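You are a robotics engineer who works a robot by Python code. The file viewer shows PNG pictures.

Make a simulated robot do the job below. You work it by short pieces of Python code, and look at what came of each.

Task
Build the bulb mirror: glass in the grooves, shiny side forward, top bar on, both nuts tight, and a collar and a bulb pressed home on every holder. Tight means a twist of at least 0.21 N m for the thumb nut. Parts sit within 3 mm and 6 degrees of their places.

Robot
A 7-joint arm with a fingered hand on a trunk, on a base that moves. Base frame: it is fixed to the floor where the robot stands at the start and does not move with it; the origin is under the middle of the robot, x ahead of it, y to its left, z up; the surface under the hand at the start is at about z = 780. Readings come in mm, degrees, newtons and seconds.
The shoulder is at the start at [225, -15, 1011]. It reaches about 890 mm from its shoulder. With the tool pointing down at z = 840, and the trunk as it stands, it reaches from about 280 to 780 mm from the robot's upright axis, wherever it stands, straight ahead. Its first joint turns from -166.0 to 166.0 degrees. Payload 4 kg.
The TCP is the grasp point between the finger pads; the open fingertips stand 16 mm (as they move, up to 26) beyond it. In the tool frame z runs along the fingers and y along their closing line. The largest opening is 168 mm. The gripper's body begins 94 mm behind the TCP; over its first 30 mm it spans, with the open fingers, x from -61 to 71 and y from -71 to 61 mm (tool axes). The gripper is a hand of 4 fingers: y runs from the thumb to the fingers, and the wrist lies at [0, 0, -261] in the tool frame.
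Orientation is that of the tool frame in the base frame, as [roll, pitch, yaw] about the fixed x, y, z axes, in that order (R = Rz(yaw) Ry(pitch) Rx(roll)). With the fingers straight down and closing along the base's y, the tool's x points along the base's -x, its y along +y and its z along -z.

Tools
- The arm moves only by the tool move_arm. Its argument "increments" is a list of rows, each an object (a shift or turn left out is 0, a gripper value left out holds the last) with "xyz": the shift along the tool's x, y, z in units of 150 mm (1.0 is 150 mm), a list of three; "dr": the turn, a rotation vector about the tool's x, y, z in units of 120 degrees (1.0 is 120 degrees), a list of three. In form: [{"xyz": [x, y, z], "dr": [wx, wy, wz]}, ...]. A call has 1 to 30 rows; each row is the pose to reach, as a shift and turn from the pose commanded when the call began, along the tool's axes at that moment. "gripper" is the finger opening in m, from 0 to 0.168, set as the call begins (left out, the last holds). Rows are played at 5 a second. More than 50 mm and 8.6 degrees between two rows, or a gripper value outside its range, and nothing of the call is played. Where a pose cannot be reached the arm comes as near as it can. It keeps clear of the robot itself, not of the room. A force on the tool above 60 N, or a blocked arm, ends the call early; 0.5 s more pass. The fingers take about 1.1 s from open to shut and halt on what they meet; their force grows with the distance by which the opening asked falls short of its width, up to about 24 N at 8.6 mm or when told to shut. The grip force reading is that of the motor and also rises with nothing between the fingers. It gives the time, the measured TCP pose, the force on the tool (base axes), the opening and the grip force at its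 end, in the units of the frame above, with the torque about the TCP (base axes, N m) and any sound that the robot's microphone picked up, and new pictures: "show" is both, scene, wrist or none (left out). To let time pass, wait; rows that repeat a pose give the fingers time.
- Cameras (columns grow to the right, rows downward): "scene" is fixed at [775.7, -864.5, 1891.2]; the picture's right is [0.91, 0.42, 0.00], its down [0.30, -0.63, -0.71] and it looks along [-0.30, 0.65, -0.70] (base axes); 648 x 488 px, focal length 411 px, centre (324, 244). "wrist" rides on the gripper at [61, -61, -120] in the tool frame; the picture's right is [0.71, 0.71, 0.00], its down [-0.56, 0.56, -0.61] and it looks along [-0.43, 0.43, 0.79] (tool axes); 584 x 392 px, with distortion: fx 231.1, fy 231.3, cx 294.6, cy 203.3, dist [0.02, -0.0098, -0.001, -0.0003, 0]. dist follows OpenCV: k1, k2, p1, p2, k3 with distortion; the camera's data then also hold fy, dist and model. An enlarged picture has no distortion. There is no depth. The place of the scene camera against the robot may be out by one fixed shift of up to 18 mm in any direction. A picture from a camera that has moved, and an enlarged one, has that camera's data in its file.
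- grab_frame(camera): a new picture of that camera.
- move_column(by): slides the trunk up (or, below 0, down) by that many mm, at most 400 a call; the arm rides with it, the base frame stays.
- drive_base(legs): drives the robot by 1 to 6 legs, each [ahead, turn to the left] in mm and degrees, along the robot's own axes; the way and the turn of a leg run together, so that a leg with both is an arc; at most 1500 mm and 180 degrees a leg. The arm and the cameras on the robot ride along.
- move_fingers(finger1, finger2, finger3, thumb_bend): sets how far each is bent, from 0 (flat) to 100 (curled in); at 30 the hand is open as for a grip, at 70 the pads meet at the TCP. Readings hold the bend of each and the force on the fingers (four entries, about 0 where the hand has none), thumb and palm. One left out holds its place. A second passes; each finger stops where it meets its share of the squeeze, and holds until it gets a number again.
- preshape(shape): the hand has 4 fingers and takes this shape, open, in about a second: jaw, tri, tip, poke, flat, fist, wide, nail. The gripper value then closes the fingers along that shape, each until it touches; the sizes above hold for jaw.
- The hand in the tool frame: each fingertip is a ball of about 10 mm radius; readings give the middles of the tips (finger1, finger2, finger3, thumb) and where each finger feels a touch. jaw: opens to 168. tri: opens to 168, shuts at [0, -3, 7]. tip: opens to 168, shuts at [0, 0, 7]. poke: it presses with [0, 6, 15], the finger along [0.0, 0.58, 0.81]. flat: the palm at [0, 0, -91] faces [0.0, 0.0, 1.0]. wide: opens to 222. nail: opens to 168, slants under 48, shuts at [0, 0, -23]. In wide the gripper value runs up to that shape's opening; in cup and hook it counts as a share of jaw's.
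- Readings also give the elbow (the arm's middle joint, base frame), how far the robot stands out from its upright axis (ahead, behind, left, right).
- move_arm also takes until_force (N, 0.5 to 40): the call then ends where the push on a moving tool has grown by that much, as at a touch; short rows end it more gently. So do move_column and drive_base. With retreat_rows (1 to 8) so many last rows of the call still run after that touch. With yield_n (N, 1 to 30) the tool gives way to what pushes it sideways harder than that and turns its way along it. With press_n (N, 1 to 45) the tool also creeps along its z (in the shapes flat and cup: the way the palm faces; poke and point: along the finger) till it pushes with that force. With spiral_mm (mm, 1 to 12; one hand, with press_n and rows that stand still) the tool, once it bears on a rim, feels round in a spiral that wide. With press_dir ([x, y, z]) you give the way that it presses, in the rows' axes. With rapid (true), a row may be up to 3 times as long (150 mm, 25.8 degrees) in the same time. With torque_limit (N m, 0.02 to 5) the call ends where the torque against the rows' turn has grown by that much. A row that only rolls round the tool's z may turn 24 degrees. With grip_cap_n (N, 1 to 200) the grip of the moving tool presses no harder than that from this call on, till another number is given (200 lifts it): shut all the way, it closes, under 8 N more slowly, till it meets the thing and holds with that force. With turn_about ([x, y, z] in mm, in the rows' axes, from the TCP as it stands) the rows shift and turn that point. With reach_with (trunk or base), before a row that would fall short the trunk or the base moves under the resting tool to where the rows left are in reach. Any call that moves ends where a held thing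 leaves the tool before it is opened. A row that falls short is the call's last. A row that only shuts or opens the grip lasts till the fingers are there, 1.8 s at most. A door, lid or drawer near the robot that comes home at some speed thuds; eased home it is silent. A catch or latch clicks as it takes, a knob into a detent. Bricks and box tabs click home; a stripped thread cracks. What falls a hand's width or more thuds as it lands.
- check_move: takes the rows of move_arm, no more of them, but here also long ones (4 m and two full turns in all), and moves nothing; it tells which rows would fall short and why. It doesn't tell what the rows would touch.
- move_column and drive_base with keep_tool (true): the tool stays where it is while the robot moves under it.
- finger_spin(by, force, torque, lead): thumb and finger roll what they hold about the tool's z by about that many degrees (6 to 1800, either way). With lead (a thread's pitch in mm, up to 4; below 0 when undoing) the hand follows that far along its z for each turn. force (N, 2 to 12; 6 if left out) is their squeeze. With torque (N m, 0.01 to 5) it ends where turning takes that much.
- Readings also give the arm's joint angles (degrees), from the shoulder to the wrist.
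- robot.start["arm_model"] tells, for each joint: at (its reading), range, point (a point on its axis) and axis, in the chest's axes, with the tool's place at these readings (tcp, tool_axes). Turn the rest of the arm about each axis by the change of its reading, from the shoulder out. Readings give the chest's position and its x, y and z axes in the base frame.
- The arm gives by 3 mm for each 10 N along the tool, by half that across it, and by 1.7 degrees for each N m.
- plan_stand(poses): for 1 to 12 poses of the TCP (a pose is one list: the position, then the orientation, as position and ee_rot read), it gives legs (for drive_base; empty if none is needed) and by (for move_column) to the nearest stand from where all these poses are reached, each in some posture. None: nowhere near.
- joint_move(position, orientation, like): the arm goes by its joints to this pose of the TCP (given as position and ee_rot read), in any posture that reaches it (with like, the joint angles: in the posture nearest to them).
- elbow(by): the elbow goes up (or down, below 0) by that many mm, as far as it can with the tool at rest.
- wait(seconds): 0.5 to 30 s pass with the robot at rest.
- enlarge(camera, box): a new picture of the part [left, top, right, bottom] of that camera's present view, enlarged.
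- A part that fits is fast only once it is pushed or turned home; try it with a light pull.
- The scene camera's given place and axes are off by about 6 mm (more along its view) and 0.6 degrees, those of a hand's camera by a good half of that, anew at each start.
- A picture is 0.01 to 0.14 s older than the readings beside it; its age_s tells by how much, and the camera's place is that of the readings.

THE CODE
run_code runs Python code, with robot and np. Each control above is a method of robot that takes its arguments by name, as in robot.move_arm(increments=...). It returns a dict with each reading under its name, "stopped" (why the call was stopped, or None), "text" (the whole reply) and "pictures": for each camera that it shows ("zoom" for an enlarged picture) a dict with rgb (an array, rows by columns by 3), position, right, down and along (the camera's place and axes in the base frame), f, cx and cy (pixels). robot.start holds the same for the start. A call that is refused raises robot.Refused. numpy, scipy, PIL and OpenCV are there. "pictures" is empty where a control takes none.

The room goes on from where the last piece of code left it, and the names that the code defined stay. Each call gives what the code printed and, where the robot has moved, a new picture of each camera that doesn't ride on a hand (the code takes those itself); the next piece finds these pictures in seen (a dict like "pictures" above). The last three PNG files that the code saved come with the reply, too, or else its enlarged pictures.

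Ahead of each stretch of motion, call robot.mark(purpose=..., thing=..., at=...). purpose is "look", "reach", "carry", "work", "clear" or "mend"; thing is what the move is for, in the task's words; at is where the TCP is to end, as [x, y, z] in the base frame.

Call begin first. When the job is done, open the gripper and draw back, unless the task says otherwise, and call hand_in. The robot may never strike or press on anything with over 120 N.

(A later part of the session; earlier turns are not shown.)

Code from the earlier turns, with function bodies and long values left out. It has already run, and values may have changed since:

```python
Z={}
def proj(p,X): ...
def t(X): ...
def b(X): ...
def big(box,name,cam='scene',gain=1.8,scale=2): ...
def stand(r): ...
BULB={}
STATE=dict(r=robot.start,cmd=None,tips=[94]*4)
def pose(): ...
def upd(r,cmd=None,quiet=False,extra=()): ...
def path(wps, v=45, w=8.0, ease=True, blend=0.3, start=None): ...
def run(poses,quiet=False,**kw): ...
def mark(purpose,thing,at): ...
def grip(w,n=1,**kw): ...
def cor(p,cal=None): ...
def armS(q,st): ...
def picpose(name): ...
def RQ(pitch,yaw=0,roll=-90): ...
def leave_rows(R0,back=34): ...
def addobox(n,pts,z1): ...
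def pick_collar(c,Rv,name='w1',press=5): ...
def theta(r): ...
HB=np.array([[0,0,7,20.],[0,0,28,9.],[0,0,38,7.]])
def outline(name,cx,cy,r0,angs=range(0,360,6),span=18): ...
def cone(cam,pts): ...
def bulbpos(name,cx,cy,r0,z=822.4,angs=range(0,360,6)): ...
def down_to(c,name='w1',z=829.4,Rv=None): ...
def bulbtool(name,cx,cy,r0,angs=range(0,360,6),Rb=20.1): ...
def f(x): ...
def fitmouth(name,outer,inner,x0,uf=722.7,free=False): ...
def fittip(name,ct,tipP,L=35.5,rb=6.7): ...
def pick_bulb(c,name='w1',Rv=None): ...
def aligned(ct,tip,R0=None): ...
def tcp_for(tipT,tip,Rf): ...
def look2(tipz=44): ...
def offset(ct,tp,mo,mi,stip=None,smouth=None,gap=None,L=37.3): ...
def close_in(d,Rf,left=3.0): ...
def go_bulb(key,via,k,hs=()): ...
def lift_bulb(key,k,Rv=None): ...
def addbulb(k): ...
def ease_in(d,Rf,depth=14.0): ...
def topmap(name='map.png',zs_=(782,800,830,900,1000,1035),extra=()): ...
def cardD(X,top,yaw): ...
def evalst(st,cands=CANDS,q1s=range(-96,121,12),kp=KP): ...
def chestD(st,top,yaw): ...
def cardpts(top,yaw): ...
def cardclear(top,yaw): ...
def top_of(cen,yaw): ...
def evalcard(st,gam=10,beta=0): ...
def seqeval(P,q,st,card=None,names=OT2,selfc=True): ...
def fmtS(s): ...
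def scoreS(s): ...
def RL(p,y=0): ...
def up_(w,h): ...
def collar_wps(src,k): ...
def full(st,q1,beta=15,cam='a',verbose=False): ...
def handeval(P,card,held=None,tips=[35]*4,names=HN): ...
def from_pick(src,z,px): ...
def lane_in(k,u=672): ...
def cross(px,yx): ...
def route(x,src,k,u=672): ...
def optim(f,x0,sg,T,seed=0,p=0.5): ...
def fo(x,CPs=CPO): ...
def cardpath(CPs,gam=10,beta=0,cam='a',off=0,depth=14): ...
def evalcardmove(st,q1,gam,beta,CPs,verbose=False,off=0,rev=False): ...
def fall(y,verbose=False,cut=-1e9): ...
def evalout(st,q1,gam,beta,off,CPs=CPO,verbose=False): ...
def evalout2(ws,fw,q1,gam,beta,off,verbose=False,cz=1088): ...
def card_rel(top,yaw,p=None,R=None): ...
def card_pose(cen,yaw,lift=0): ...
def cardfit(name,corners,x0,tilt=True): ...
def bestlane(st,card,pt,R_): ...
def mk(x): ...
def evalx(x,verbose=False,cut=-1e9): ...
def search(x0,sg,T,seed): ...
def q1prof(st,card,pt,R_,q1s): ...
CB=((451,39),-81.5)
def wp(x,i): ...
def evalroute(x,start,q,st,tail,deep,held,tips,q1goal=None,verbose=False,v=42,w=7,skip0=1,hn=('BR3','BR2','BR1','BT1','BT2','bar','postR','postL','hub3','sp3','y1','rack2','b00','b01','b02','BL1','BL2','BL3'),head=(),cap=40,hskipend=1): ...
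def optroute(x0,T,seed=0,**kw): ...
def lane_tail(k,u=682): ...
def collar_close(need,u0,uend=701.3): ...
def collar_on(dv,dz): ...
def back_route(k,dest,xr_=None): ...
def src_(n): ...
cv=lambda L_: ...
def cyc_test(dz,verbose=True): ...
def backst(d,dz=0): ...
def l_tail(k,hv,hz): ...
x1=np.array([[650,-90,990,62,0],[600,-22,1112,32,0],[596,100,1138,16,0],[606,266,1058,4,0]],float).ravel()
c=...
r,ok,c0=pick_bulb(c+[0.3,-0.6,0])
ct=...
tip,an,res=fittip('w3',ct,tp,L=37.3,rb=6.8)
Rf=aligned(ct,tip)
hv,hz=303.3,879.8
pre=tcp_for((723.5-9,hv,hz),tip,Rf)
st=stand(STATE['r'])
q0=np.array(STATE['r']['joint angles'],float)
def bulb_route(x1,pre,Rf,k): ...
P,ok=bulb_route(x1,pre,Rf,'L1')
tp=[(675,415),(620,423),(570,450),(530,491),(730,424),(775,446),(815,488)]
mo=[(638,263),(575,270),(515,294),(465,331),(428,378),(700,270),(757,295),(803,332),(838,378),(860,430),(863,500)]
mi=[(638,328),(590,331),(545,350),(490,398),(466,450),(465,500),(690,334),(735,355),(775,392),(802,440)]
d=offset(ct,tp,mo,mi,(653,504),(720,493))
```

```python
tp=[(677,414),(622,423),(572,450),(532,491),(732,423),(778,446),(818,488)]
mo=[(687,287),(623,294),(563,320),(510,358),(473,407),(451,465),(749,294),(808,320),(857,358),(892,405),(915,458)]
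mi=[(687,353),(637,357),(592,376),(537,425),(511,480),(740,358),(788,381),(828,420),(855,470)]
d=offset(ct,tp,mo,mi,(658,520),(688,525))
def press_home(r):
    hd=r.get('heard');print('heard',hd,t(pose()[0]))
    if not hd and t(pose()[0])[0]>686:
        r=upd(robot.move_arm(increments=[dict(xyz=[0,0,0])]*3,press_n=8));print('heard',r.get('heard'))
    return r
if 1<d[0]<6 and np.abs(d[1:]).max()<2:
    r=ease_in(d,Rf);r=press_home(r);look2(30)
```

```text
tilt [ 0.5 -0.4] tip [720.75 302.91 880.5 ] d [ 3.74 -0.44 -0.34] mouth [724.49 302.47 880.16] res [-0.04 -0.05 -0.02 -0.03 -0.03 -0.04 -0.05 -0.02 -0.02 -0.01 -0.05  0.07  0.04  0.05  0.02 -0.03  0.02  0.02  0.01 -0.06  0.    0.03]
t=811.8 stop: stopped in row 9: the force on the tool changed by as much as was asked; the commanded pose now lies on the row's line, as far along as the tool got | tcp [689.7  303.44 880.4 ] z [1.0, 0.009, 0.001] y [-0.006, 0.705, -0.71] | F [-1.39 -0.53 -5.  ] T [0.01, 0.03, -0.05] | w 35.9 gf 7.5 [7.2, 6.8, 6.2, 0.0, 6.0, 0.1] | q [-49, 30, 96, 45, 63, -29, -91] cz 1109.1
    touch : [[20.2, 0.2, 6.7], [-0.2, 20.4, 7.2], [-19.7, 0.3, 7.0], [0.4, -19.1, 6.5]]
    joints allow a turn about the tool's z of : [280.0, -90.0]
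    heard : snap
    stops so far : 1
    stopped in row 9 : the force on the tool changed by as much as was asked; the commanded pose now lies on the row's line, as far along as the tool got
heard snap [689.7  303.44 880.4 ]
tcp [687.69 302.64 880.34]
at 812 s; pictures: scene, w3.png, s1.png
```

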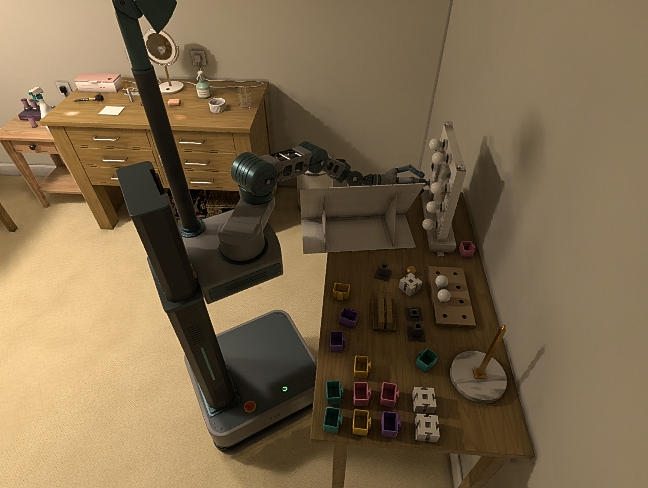

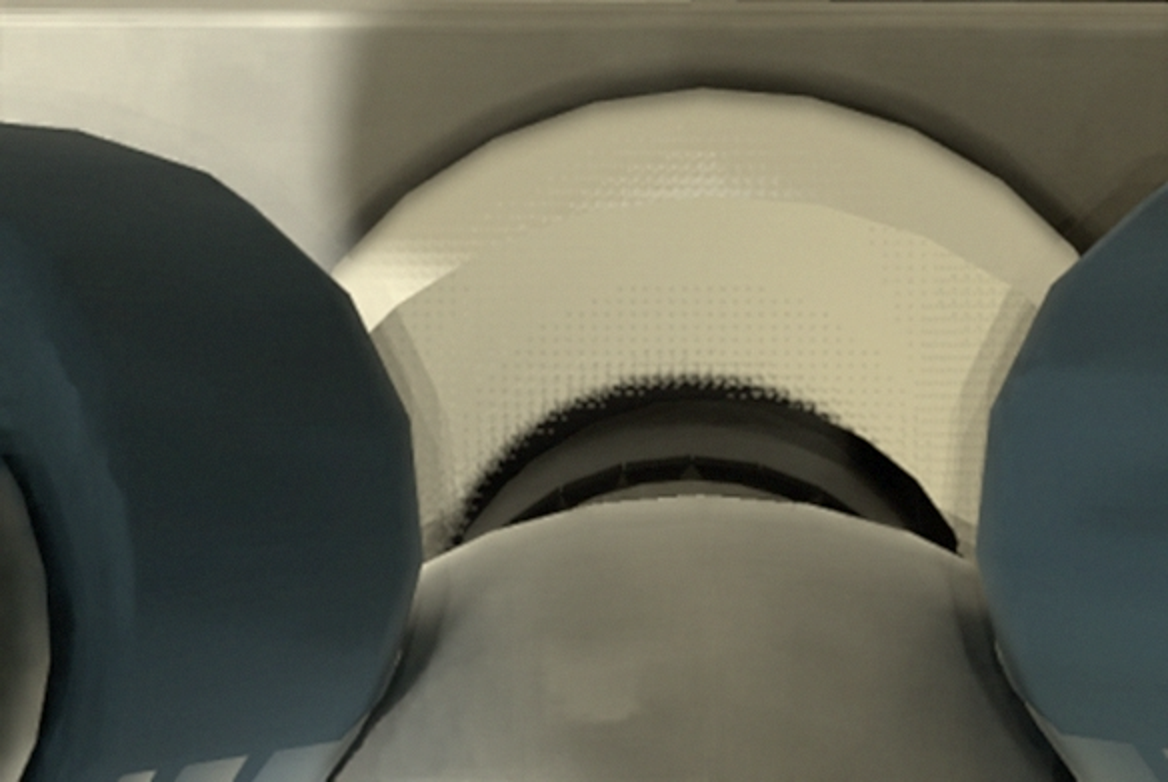

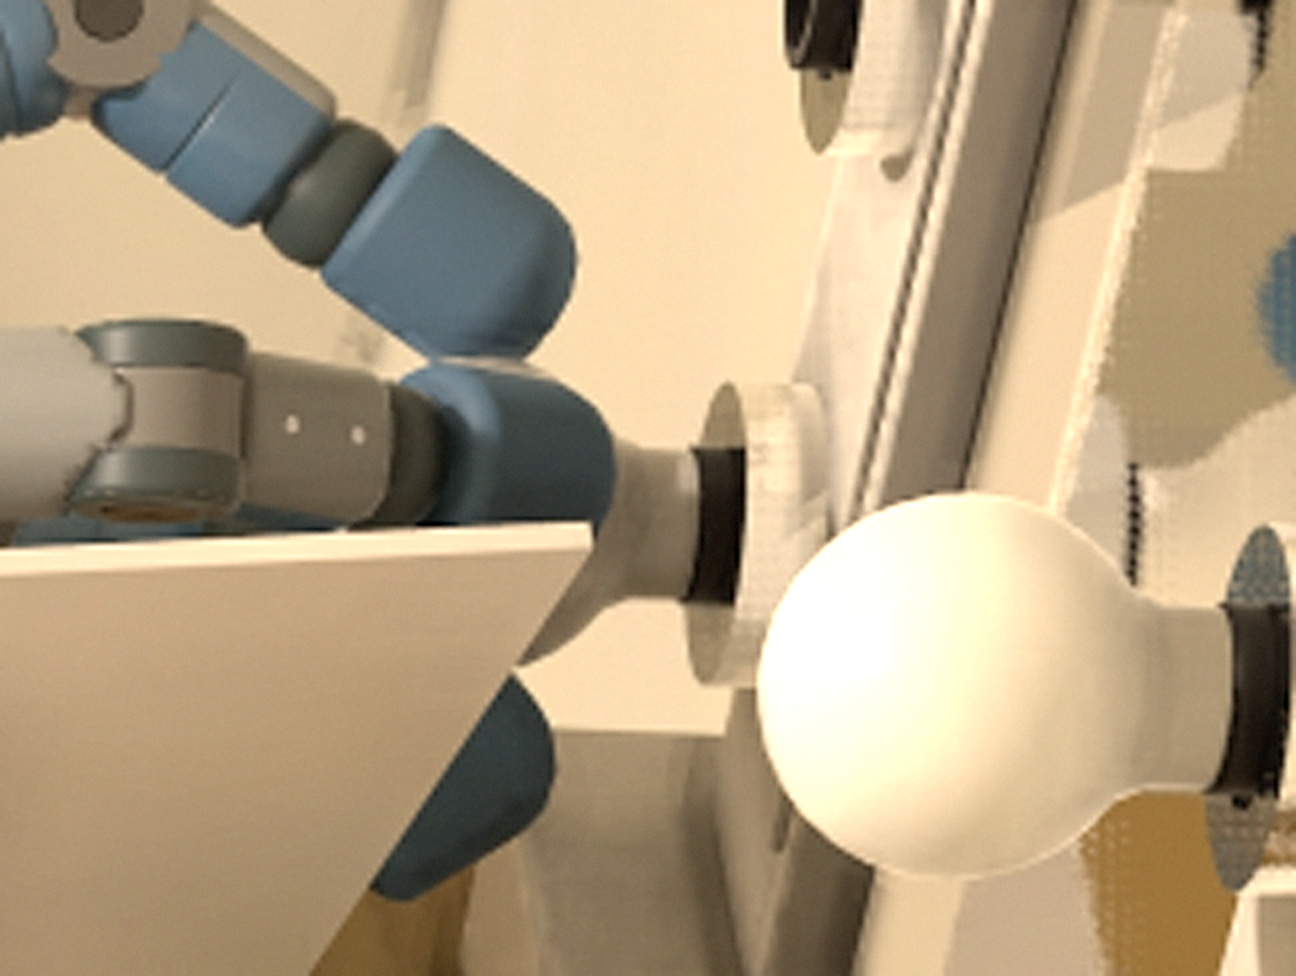

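```python
addbulb('L1')
def go_back(key,k,xq,dry=False):
    global st,q0
    st=stand(STATE['r']);q0=np.array(STATE['r']['joint angles'],float)
    p0=t(pose()[0]);R0_=pose()[1];bp=BULB[key]
    lv=[(b(p0+[du,0,0]),R0_) for du in (-1.5,-4,-14)]
    hd=[((647,p0[1]-0.5,p0[2]+1),RL(0))]+([((628,p0[1]-2,p0[2]+44),RL(2))] if k!='L3' else [])
    W_=hd+[wp(np.ravel(xq),i) for i in range(len(xq))]+[((bp[0],bp[1],890),RQ(90)),((bp[0],bp[1],866),RQ(90))]
    P=path(W_,start=lv[-1],v=42,w=7)
    s=seqeval(lv+P+[(b(np.r_[bp[:2],829]),RQ(90))],q0,st,CB);print(len(P),fmtS(s))
    print('card by row',[int((cardD(t(S[:,:3]),*CB)-S[:,3]).min()) for S in (armS(q_,st) for q_ in s['Q'])])
    nm=['BR3','BR2','BR1','BT1','BT2','bar','postR','postL','hub3','sp3','BL1','BL2','BL3','kL2','kL3','hL2','hL3','b01','b02','table','fbase']
    h_=handeval(P[1:],CB,None,[36]*4,names=nm);h2=handeval(lv+P[:1],CB,None,[36]*4,names=nm);print(h_[:3],h2[:3])
    if dry or not(s['e']<0.002 and s['card']>14 and h_[0][0]>9 and h2[0][0]>2.5): print('NOT RUN');return None
    mark('clear','bulb',np.r_[647,p0[1],p0[2]])
    r=run(lv+P[:2],gripper=0.052,quiet=True);STATE['tips']=[36]*4
    if r['stopped'] or r.get('heard'): print(r['stopped'],r.get('heard'));return None
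    mark('reach','bulb',np.r_[bp[:2],829])
    r=run(P[2:]+[P[-1]])
    big([220,90,380,250],'w1',cam='wrist');print(t(picpose('w1')[0]))
    xy=proj(cor(Z['w1']),b(bp));return bulbpos('w1',xy[0],xy[1],125)
xq=[[608,262,1056,6,0],[600,100,1134,18,0],[625,-70,1108,36,0],[705,-160,975,74,0]]
c=go_back('b01','L1',xq);print(c)
```

```text
24 e0.000 m16(J5) j6 25 j1 -70 oth 44 card 15@21 self 163 step 11 q [3, 39, 60, 61, 0, 59, -144]
card by row [53, 55, 60, 69, 87, 105, 119, 128, 131, 132, 130, 122, 117, 103, 87, 70, 54, 42, 33, 25, 19, 15, 15, 20, 29, 32, 32, 32]
[(22, 'b01', 22), (27, 'b02', 22), (29, 'BL1', 0)] [(5, 'BL1', 0), (28, 'card', 0), (30, 'fbase', 0)]
t=819.0 stop: None | tcp [ 725.84 -163.07  861.6 ] z [-0.0, 0.005, -1.0] y [-0.711, 0.703, 0.003] | F [ 0.19 -0.07 -0.2 ] T [-0.01, 0.01, -0.02] | w 52.0 gf 0.2 [0.1, 0.0, 0.1, 0.0, 0.1, 0.0] | q [4, 37, 56, 62, -1, 62, -143] cz 1108.9
    joints allow a turn about the tool's z of : [310.0, -30.0]
    stops so far : 1
[ 725.11 -163.58  865.25]
by size [ 724.93 -164.95  824.95] by height [ 724.88 -163.56  822.4 ] inliers 59 60 R 20.31
[ 724.88 -163.56  822.4 ]
at 819 s; pictures: scene, w1.png
```

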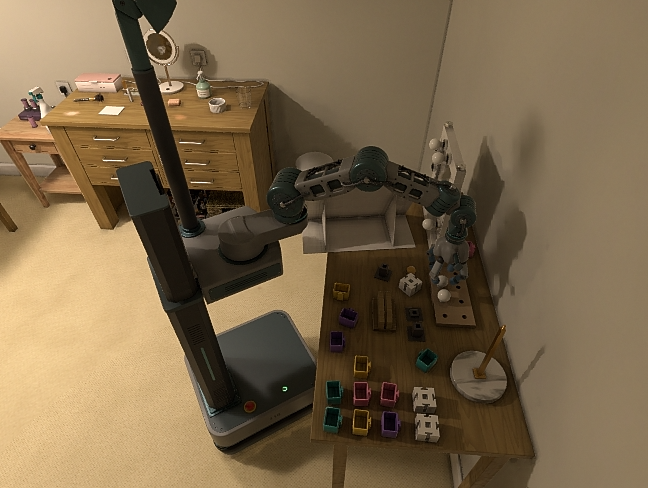

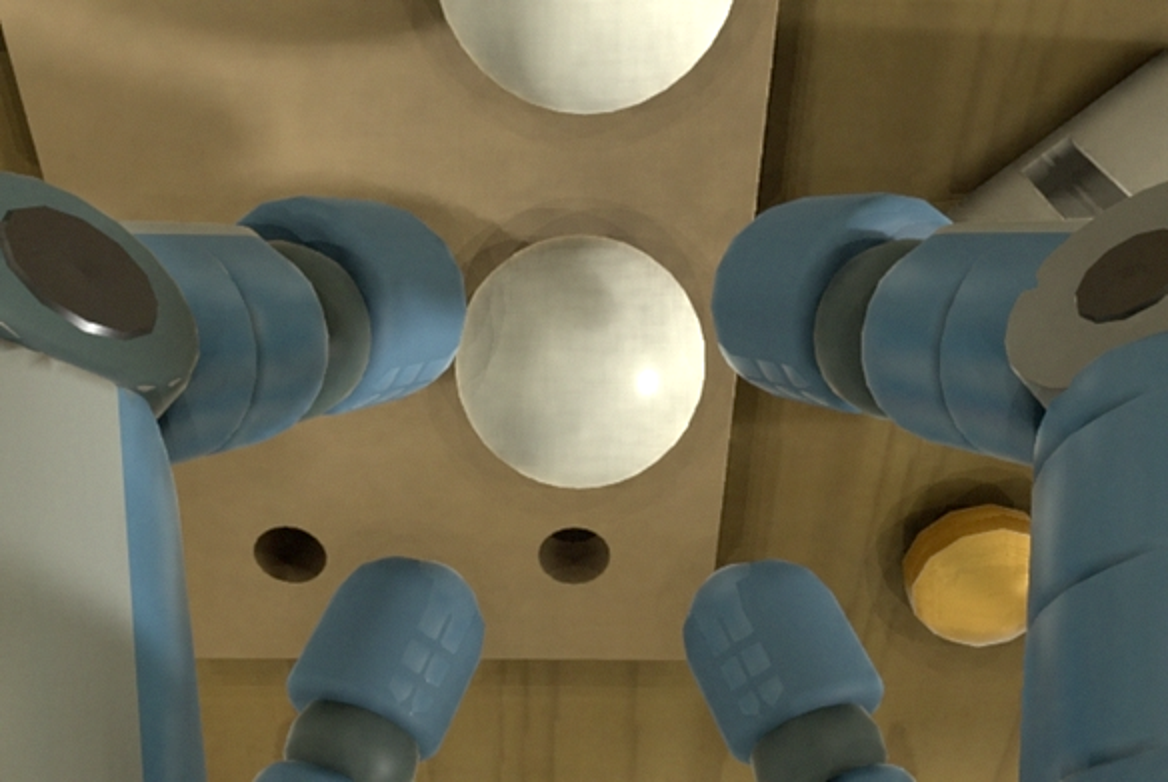

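```python
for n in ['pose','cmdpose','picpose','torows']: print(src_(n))
print(STATE['cmd'] and t(STATE['cmd'][0]))
big([220,90,380,250],'w1',cam='wrist');print(t(picpose('w1')[0]))
xy=proj(cor(Z['w1']),b(BULB['b01']));c=bulbpos('w1',xy[0],xy[1],125)
```

```text
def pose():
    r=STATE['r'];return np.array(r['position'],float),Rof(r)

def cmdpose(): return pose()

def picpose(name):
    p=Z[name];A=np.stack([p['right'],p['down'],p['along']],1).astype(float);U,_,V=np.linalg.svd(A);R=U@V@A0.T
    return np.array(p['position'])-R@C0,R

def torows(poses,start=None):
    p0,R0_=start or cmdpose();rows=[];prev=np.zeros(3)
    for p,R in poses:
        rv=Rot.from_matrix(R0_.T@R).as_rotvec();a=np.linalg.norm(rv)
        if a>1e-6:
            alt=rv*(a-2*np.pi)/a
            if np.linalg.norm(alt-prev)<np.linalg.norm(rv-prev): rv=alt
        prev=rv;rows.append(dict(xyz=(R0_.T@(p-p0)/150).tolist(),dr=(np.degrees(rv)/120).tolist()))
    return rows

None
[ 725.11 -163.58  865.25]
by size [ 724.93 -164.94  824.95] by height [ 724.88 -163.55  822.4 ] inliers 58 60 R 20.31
at 819 s; pictures: w1.png
```

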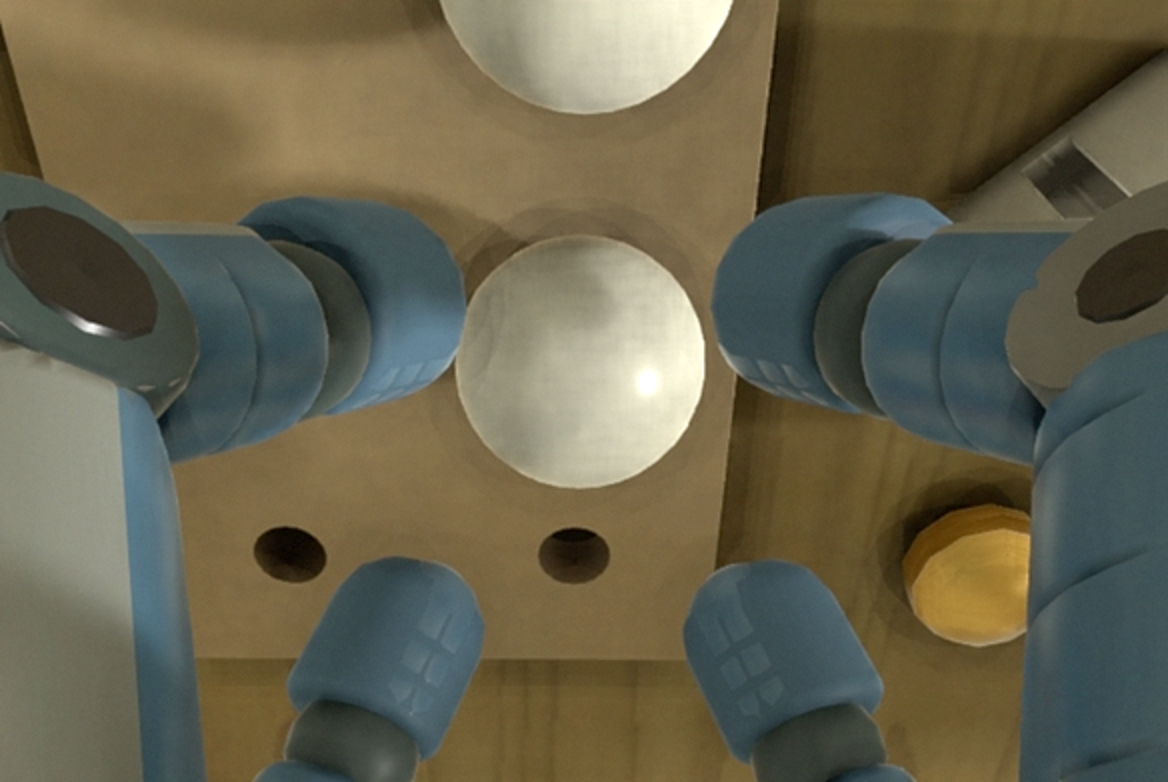

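```python
def pick_bulb2(c,zt=829.2,name='w1',Rv=None):
    Rv=RQ(90) if Rv is None else Rv
    pp=t(picpose(name)[0]);p0=t(pose()[0]);tx=np.r_[c[:2],zt]-pp+p0
    mark('reach','bulb',np.r_[c[:2],829.2])
    r=run(path([(tx+[0,0,20],Rv),(tx,Rv)],v=13,w=8.3),quiet=True)
    if r['stopped']: print('stopped',r['stopped']);return r,False,None
    big([220,90,380,250],'w2',cam='wrist');c0=bulbtool('w2',580,484,145)
    if np.linalg.norm(c0[:2])>3 or abs(c0[2]-7)>2.5: print('off');return r,False,c0
    r=grip(0.0,n=1,grip_cap_n=7);STATE['tips']=[28]*4
    ok=r.get('touch') is not None and all(x is not None for x in r['touch']) and r['width']>33
    return r,ok,c0
r,ok,c0=pick_bulb2(np.array([724.9,-164.6]),830.6);print(ok,c0)
if ok:
    ct=lift_bulb('b01','L2');print(ct)
```

```text
bulb in tool [ 0.93 -0.03  7.76] inliers 59 60
t=821.9 stop: None | tcp [ 725.62 -164.17  830.  ] z [0.002, 0.005, -1.0] y [-0.703, 0.711, 0.002] | F [-0.52  0.31  0.  ] T [0.03, 0.01, -0.02] | w 36.9 gf 4.7 [6.6, 5.8, 6.3, 0.0, 5.9, 0.0] | q [3, 39, 60, 61, 0, 59, -143] cz 1109.1
    mean force : [-0.1, -0.09, -0.11]
    touch : [[19.9, 0.4, 6.0], [0.8, 20.7, 5.7], [-19.9, 0.6, 6.0], [-1.5, -20.0, 6.2]]
    joints allow a turn about the tool's z of : [310.0, -30.0]
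    stops so far : 1
    fingertips [[27.2, -0.6, 7.0], [-0.4, 26.6, 5.6], [-26.4, -0.3, 7.2], [0.4, -27.5, 6.5]]
True [ 0.93 -0.03  7.76]
t=823.1 stop: None | tcp [ 727.26 -163.84  867.8 ] z [-0.007, -0.005, -1.0] y [-0.708, 0.706, 0.002] | F [ 0.39  0.17 -0.5 ] T [0.04, -0.01, 0.01] | w 36.7 gf 5.0 [5.2, 4.4, 4.5, 0.0, 4.0, 0.1] | q [4, 37, 56, 60, 1, 64, -144] cz 1109.1
    touch : [[20.1, 0.9, 6.3], [-0.2, 20.1, 6.1], [-20.2, -0.3, 5.8], [0.4, -19.8, 6.6]]
    joints allow a turn about the tool's z of : [320.0, -30.0]
    stops so far : 1
bulb in tool [-0.12  0.89  6.91] inliers 43 60
[-0.12  0.89  6.91]
at 823 s; pictures: scene, w2.png, w3.png
```

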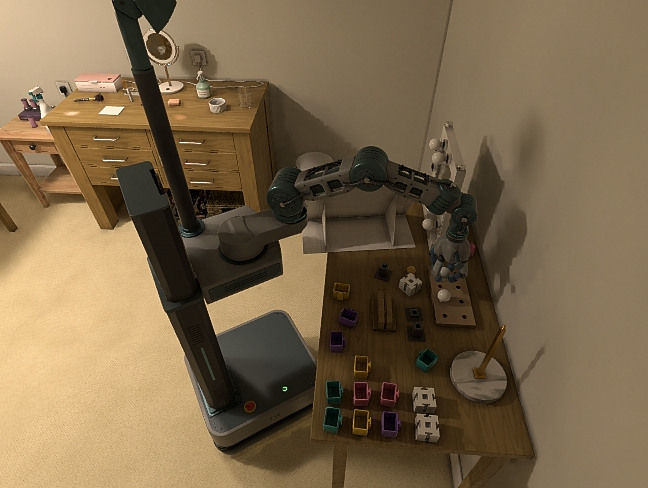

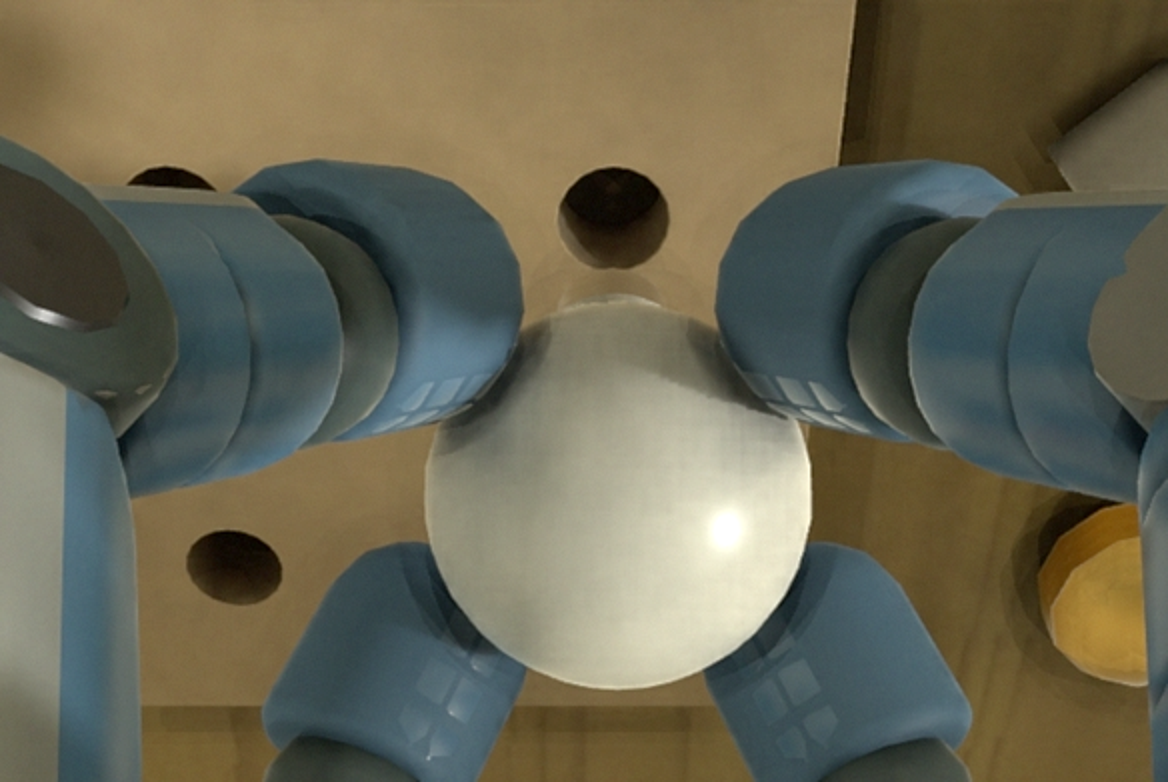

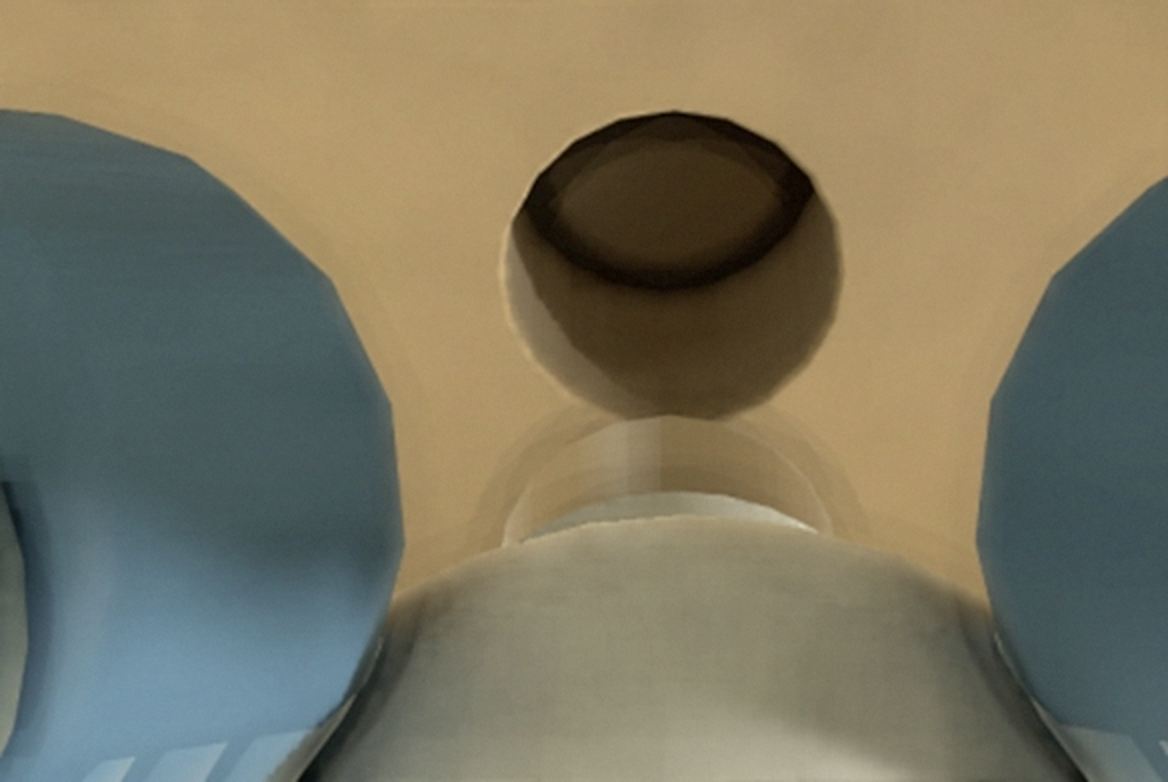

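```python
tp=[(667,415),(615,423),(568,447),(528,487),(720,423),(767,447),(807,487)]
tip,an,res=fittip('w3',ct,tp,L=37.3,rb=6.8);print(tip,an,res)
Rf=aligned(ct,tip);hv,hz=303.0,960.0
pre=tcp_for((723.5-9,hv,hz),tip,Rf);print(pre)
st=stand(STATE['r']);q0=np.array(STATE['r']['joint angles'],float)
x1=np.array([[655,-130,990,62,0],[600,-25,1112,32,0],[596,100,1138,16,0],[606,258,1068,4,0]],float).ravel()
P,ok=bulb_route(x1,pre,Rf,'L2')
if ok and np.abs(an).max()<6:
    r=run(P+[P[-1]]);look2()
```

```text
[ 0.31  0.22 44.2 ] [ 0.7 -1. ] [-1.5 -1.2  0.7  1.8 -0.8  1.1  1.4]
[670.31 302.14 960.58]
22 e0.000 m18(J4) j6 25 j1 -69 oth 125 card 15@3 self 155 step 11 q [-53, 37, 77, 63, 60, -31, -93]
card by row [32, 25, 16, 15, 19, 25, 35, 46, 59, 73, 88, 103, 116, 120, 129, 131, 130, 126, 119, 105, 92, 87, 77]
[(36, 'BT2', 14), (37, 'BT1', 12), (44, 'card', 9)]
[(32, 'BL1', 3), (65, 'card', 3), (82, 'BT2', 3)]
t=828.2 stop: None | tcp [669.17 302.07 960.6 ] z [1.0, 0.018, -0.006] y [-0.017, 0.708, -0.706] | F [ 0.32 -0.02 -0.5 ] T [-0.02, -0.0, 0.01] | w 35.7 gf 5.1 [5.2, 3.8, 5.3, 0.0, 5.1, 0.0] | q [-58, 40, 76, 67, 62, -31, -90] cz 1105.4
    touch : [[21.0, 0.0, 5.5], [-0.3, 20.2, 5.3], [-19.9, 0.3, 5.8], [0.2, -19.9, 6.3]]
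    joints allow a turn about the tool's z of : [290.0, -90.0]
    stops so far : 1
tcp [668.56 300.72 960.75]
at 828 s; pictures: scene, w3.png, s1.png
```

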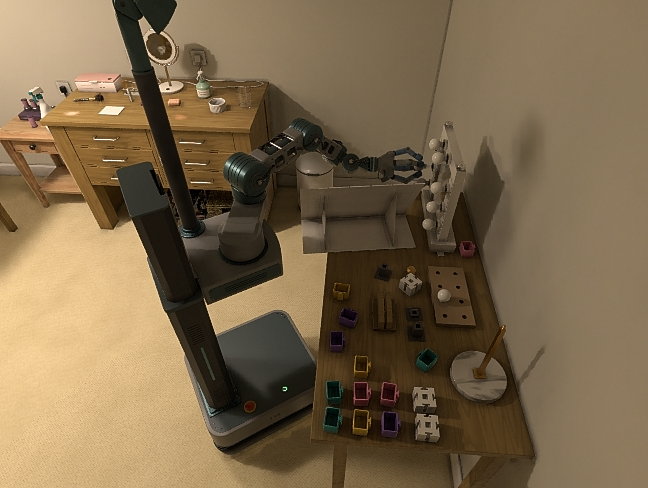

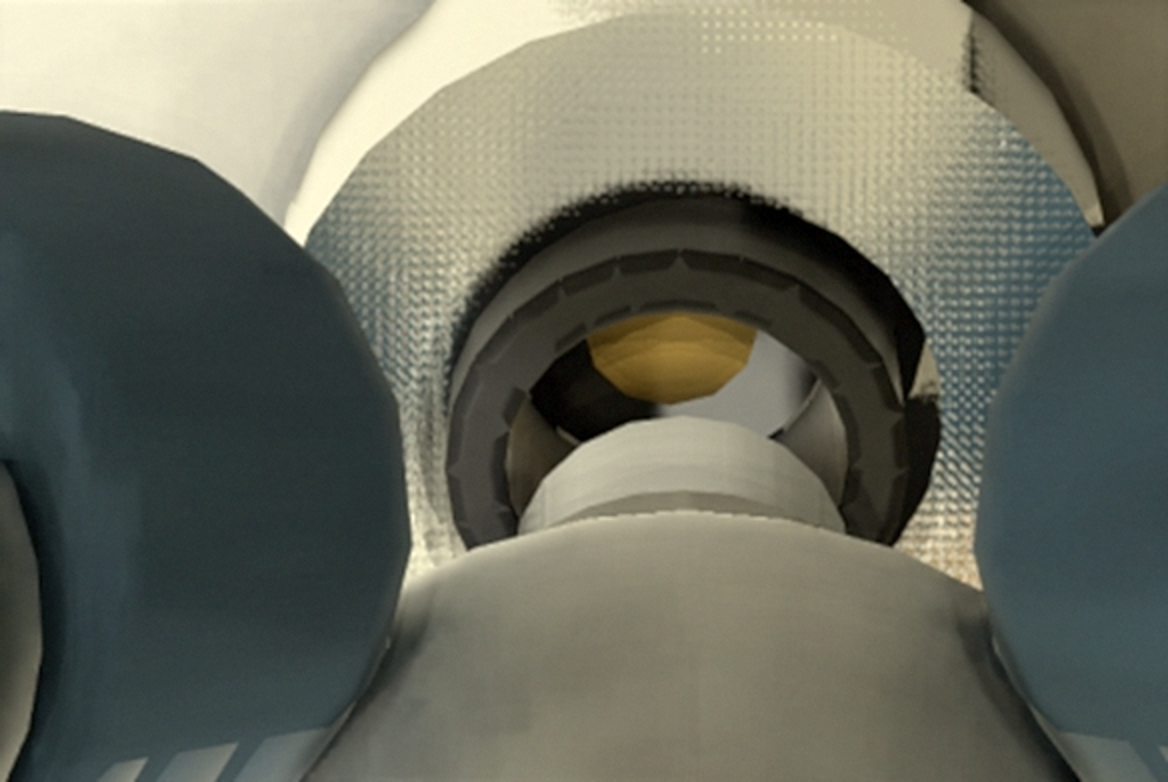

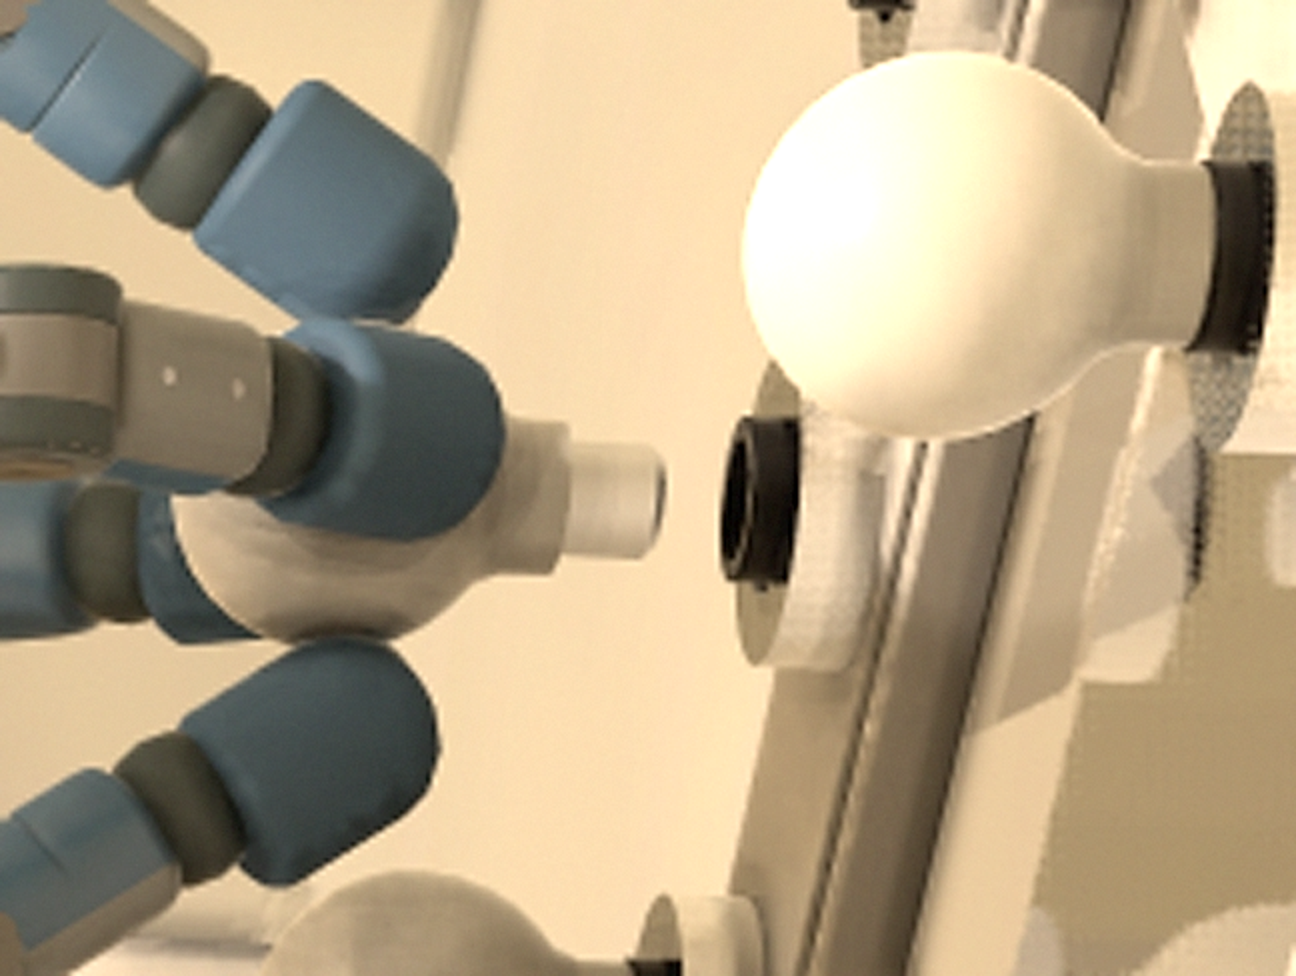

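```python
tp=[(683,416),(628,423),(578,448),(538,488),(738,424),(786,450),(825,490)]
mo=[(682,249),(617,256),(558,280),(508,316),(470,363),(450,418),(447,470),(742,256),(800,281),(848,318),(885,365),(903,415),(906,470)]
mi=[(678,314),(632,317),(587,336),(530,388),(509,440),(508,490),(730,319),(778,341),(820,380),(843,425),(847,480)]
d=offset(ct,tp,mo,mi,(653,501),(738,499))
if 4<d[0]<13 and np.abs(d[1:]).max()<4:
    r=close_in(d,Rf);look2()
```

```text
tilt [ 1.3 -0.4] tip [712.75 301.52 959.54] d [10.32  1.06 -0.04] mouth [723.07 302.58 959.5 ] res [-0.03 -0.04 -0.03 -0.04 -0.05 -0.04 -0.02 -0.04 -0.03 -0.02 -0.04 -0.04 -0.04  0.07  0.04  0.04  0.01 -0.01 -0.03  0.04  0.03  0.   -0.03 -0.06 -0.    0.03]
t=829.3 stop: None | tcp [677.47 302.67 960.9 ] z [1.0, 0.02, -0.007] y [-0.019, 0.708, -0.706] | F [ 0.02 -0.22 -0.6 ] T [0.02, -0.03, -0.03] | w 36.3 gf 5.1 [5.3, 3.6, 5.3, 0.0, 5.1, 0.0] | q [-56, 39, 76, 66, 62, -31, -91] cz 1105.4
    touch : [[20.7, 0.5, 5.6], [0.0, 19.5, 5.7], [-20.8, -0.3, 6.2], [-0.8, -20.1, 6.0]]
    joints allow a turn about the tool's z of : [290.0, -90.0]
    stops so far : 1
tcp [675.97 302.34 961.62]
at 829 s; pictures: scene, w3.png, s1.png
```

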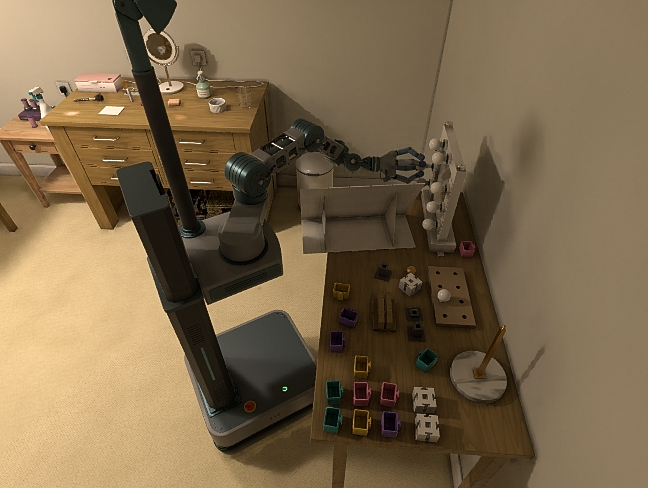

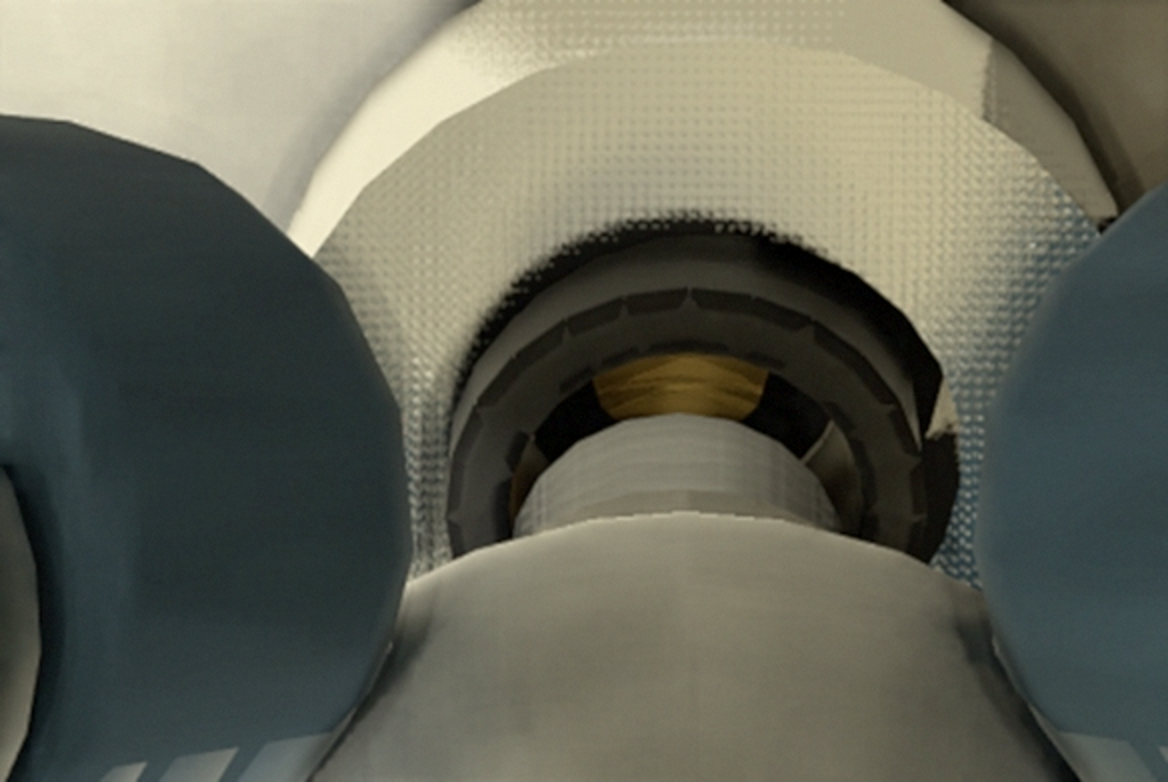

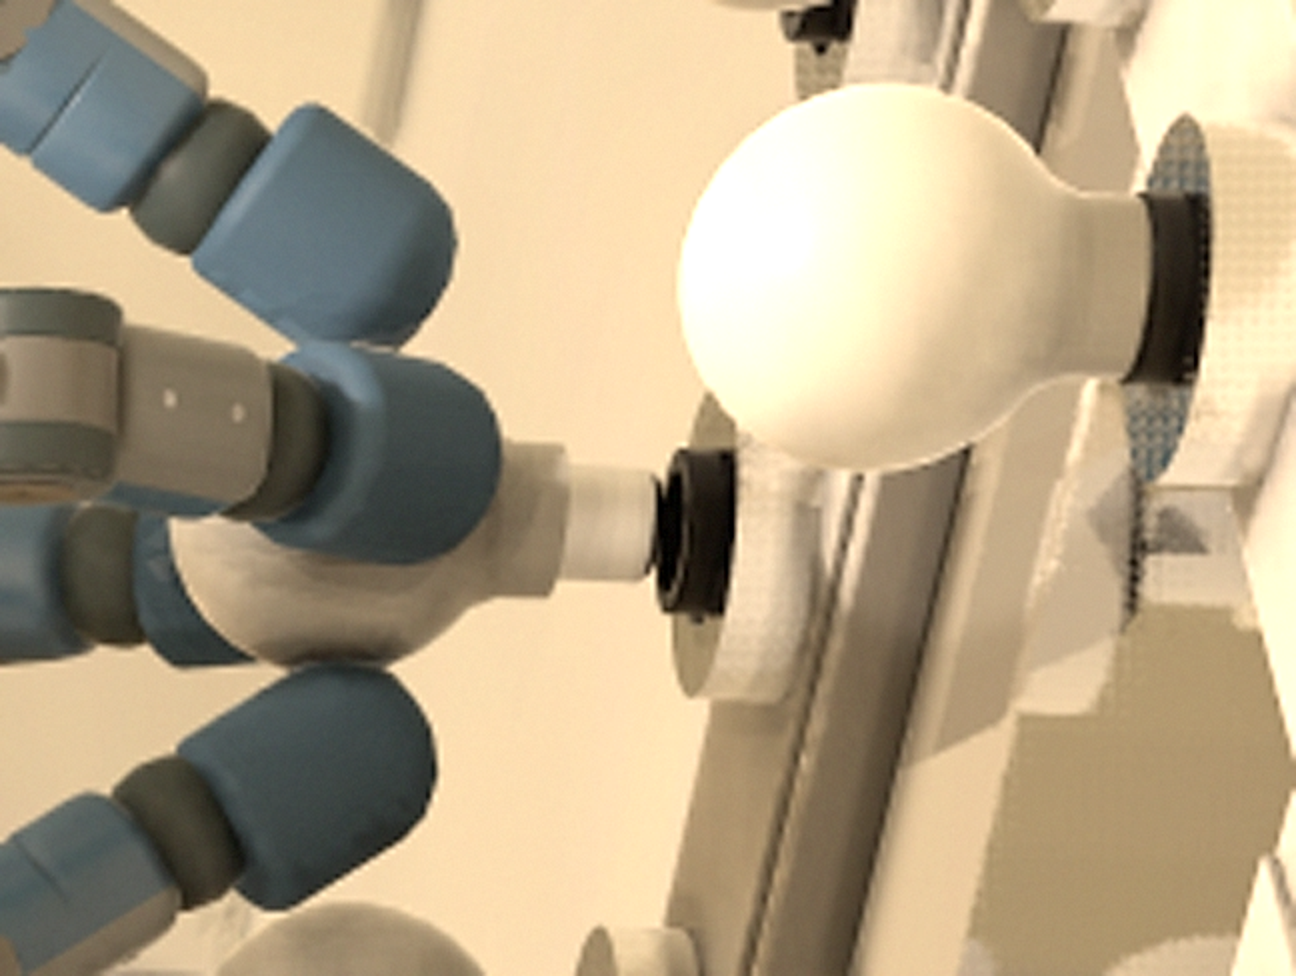

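```python
tp=[(677,413),(622,421),(572,446),(532,487),(732,421),(780,447),(820,488)]
mo=[(690,287),(625,294),(565,319),(513,356),(474,406),(452,464),(447,520),(752,294),(812,320),(862,358),(899,406),(919,460),(924,520)]
mi=[(688,353),(640,356),(595,375),(535,430),(512,480),(742,358),(790,381),(833,422),(858,472)]
d=offset(ct,tp,mo,mi,(650,524),(675,531))
if 1<d[0]<6 and np.abs(d[1:]).max()<2:
    r=ease_in(d,Rf);r=press_home(r);look2(30)
```

```text
tilt [ 1.2 -0.8] tip [720.15 303.09 960.62] d [ 3.01 -0.62 -0.48] mouth [723.16 302.47 960.14] res [-0.04 -0.05 -0.03 -0.03 -0.02 -0.02 -0.04 -0.05 -0.02 -0.01 -0.02 -0.02 -0.05  0.06  0.02  0.04  0.02 -0.02  0.02  0.03  0.02 -0.03 -0.    0.01]
t=831.6 stop: None | tcp [691.69 302.76 959.4 ] z [1.0, 0.02, 0.002] y [-0.013, 0.708, -0.706] | F [-4.37 -1.82 -1.  ] T [0.03, -0.01, 0.01] | w 36.4 gf 6.9 [5.4, 3.8, 5.1, 0.0, 5.5, 0.1] | q [-54, 37, 77, 63, 61, -31, -93] cz 1105.3
    touch : [[20.3, -0.5, 6.0], [0.5, 20.2, 5.8], [-19.8, 0.5, 6.1], [-0.3, -20.2, 6.3]]
    joints allow a turn about the tool's z of : [290.0, -90.0]
    heard : snap
    stops so far : 1
heard snap [691.69 302.76 959.4 ]
tcp [689.48 302.02 959.81]
at 832 s; pictures: scene, w3.png, s1.png
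```

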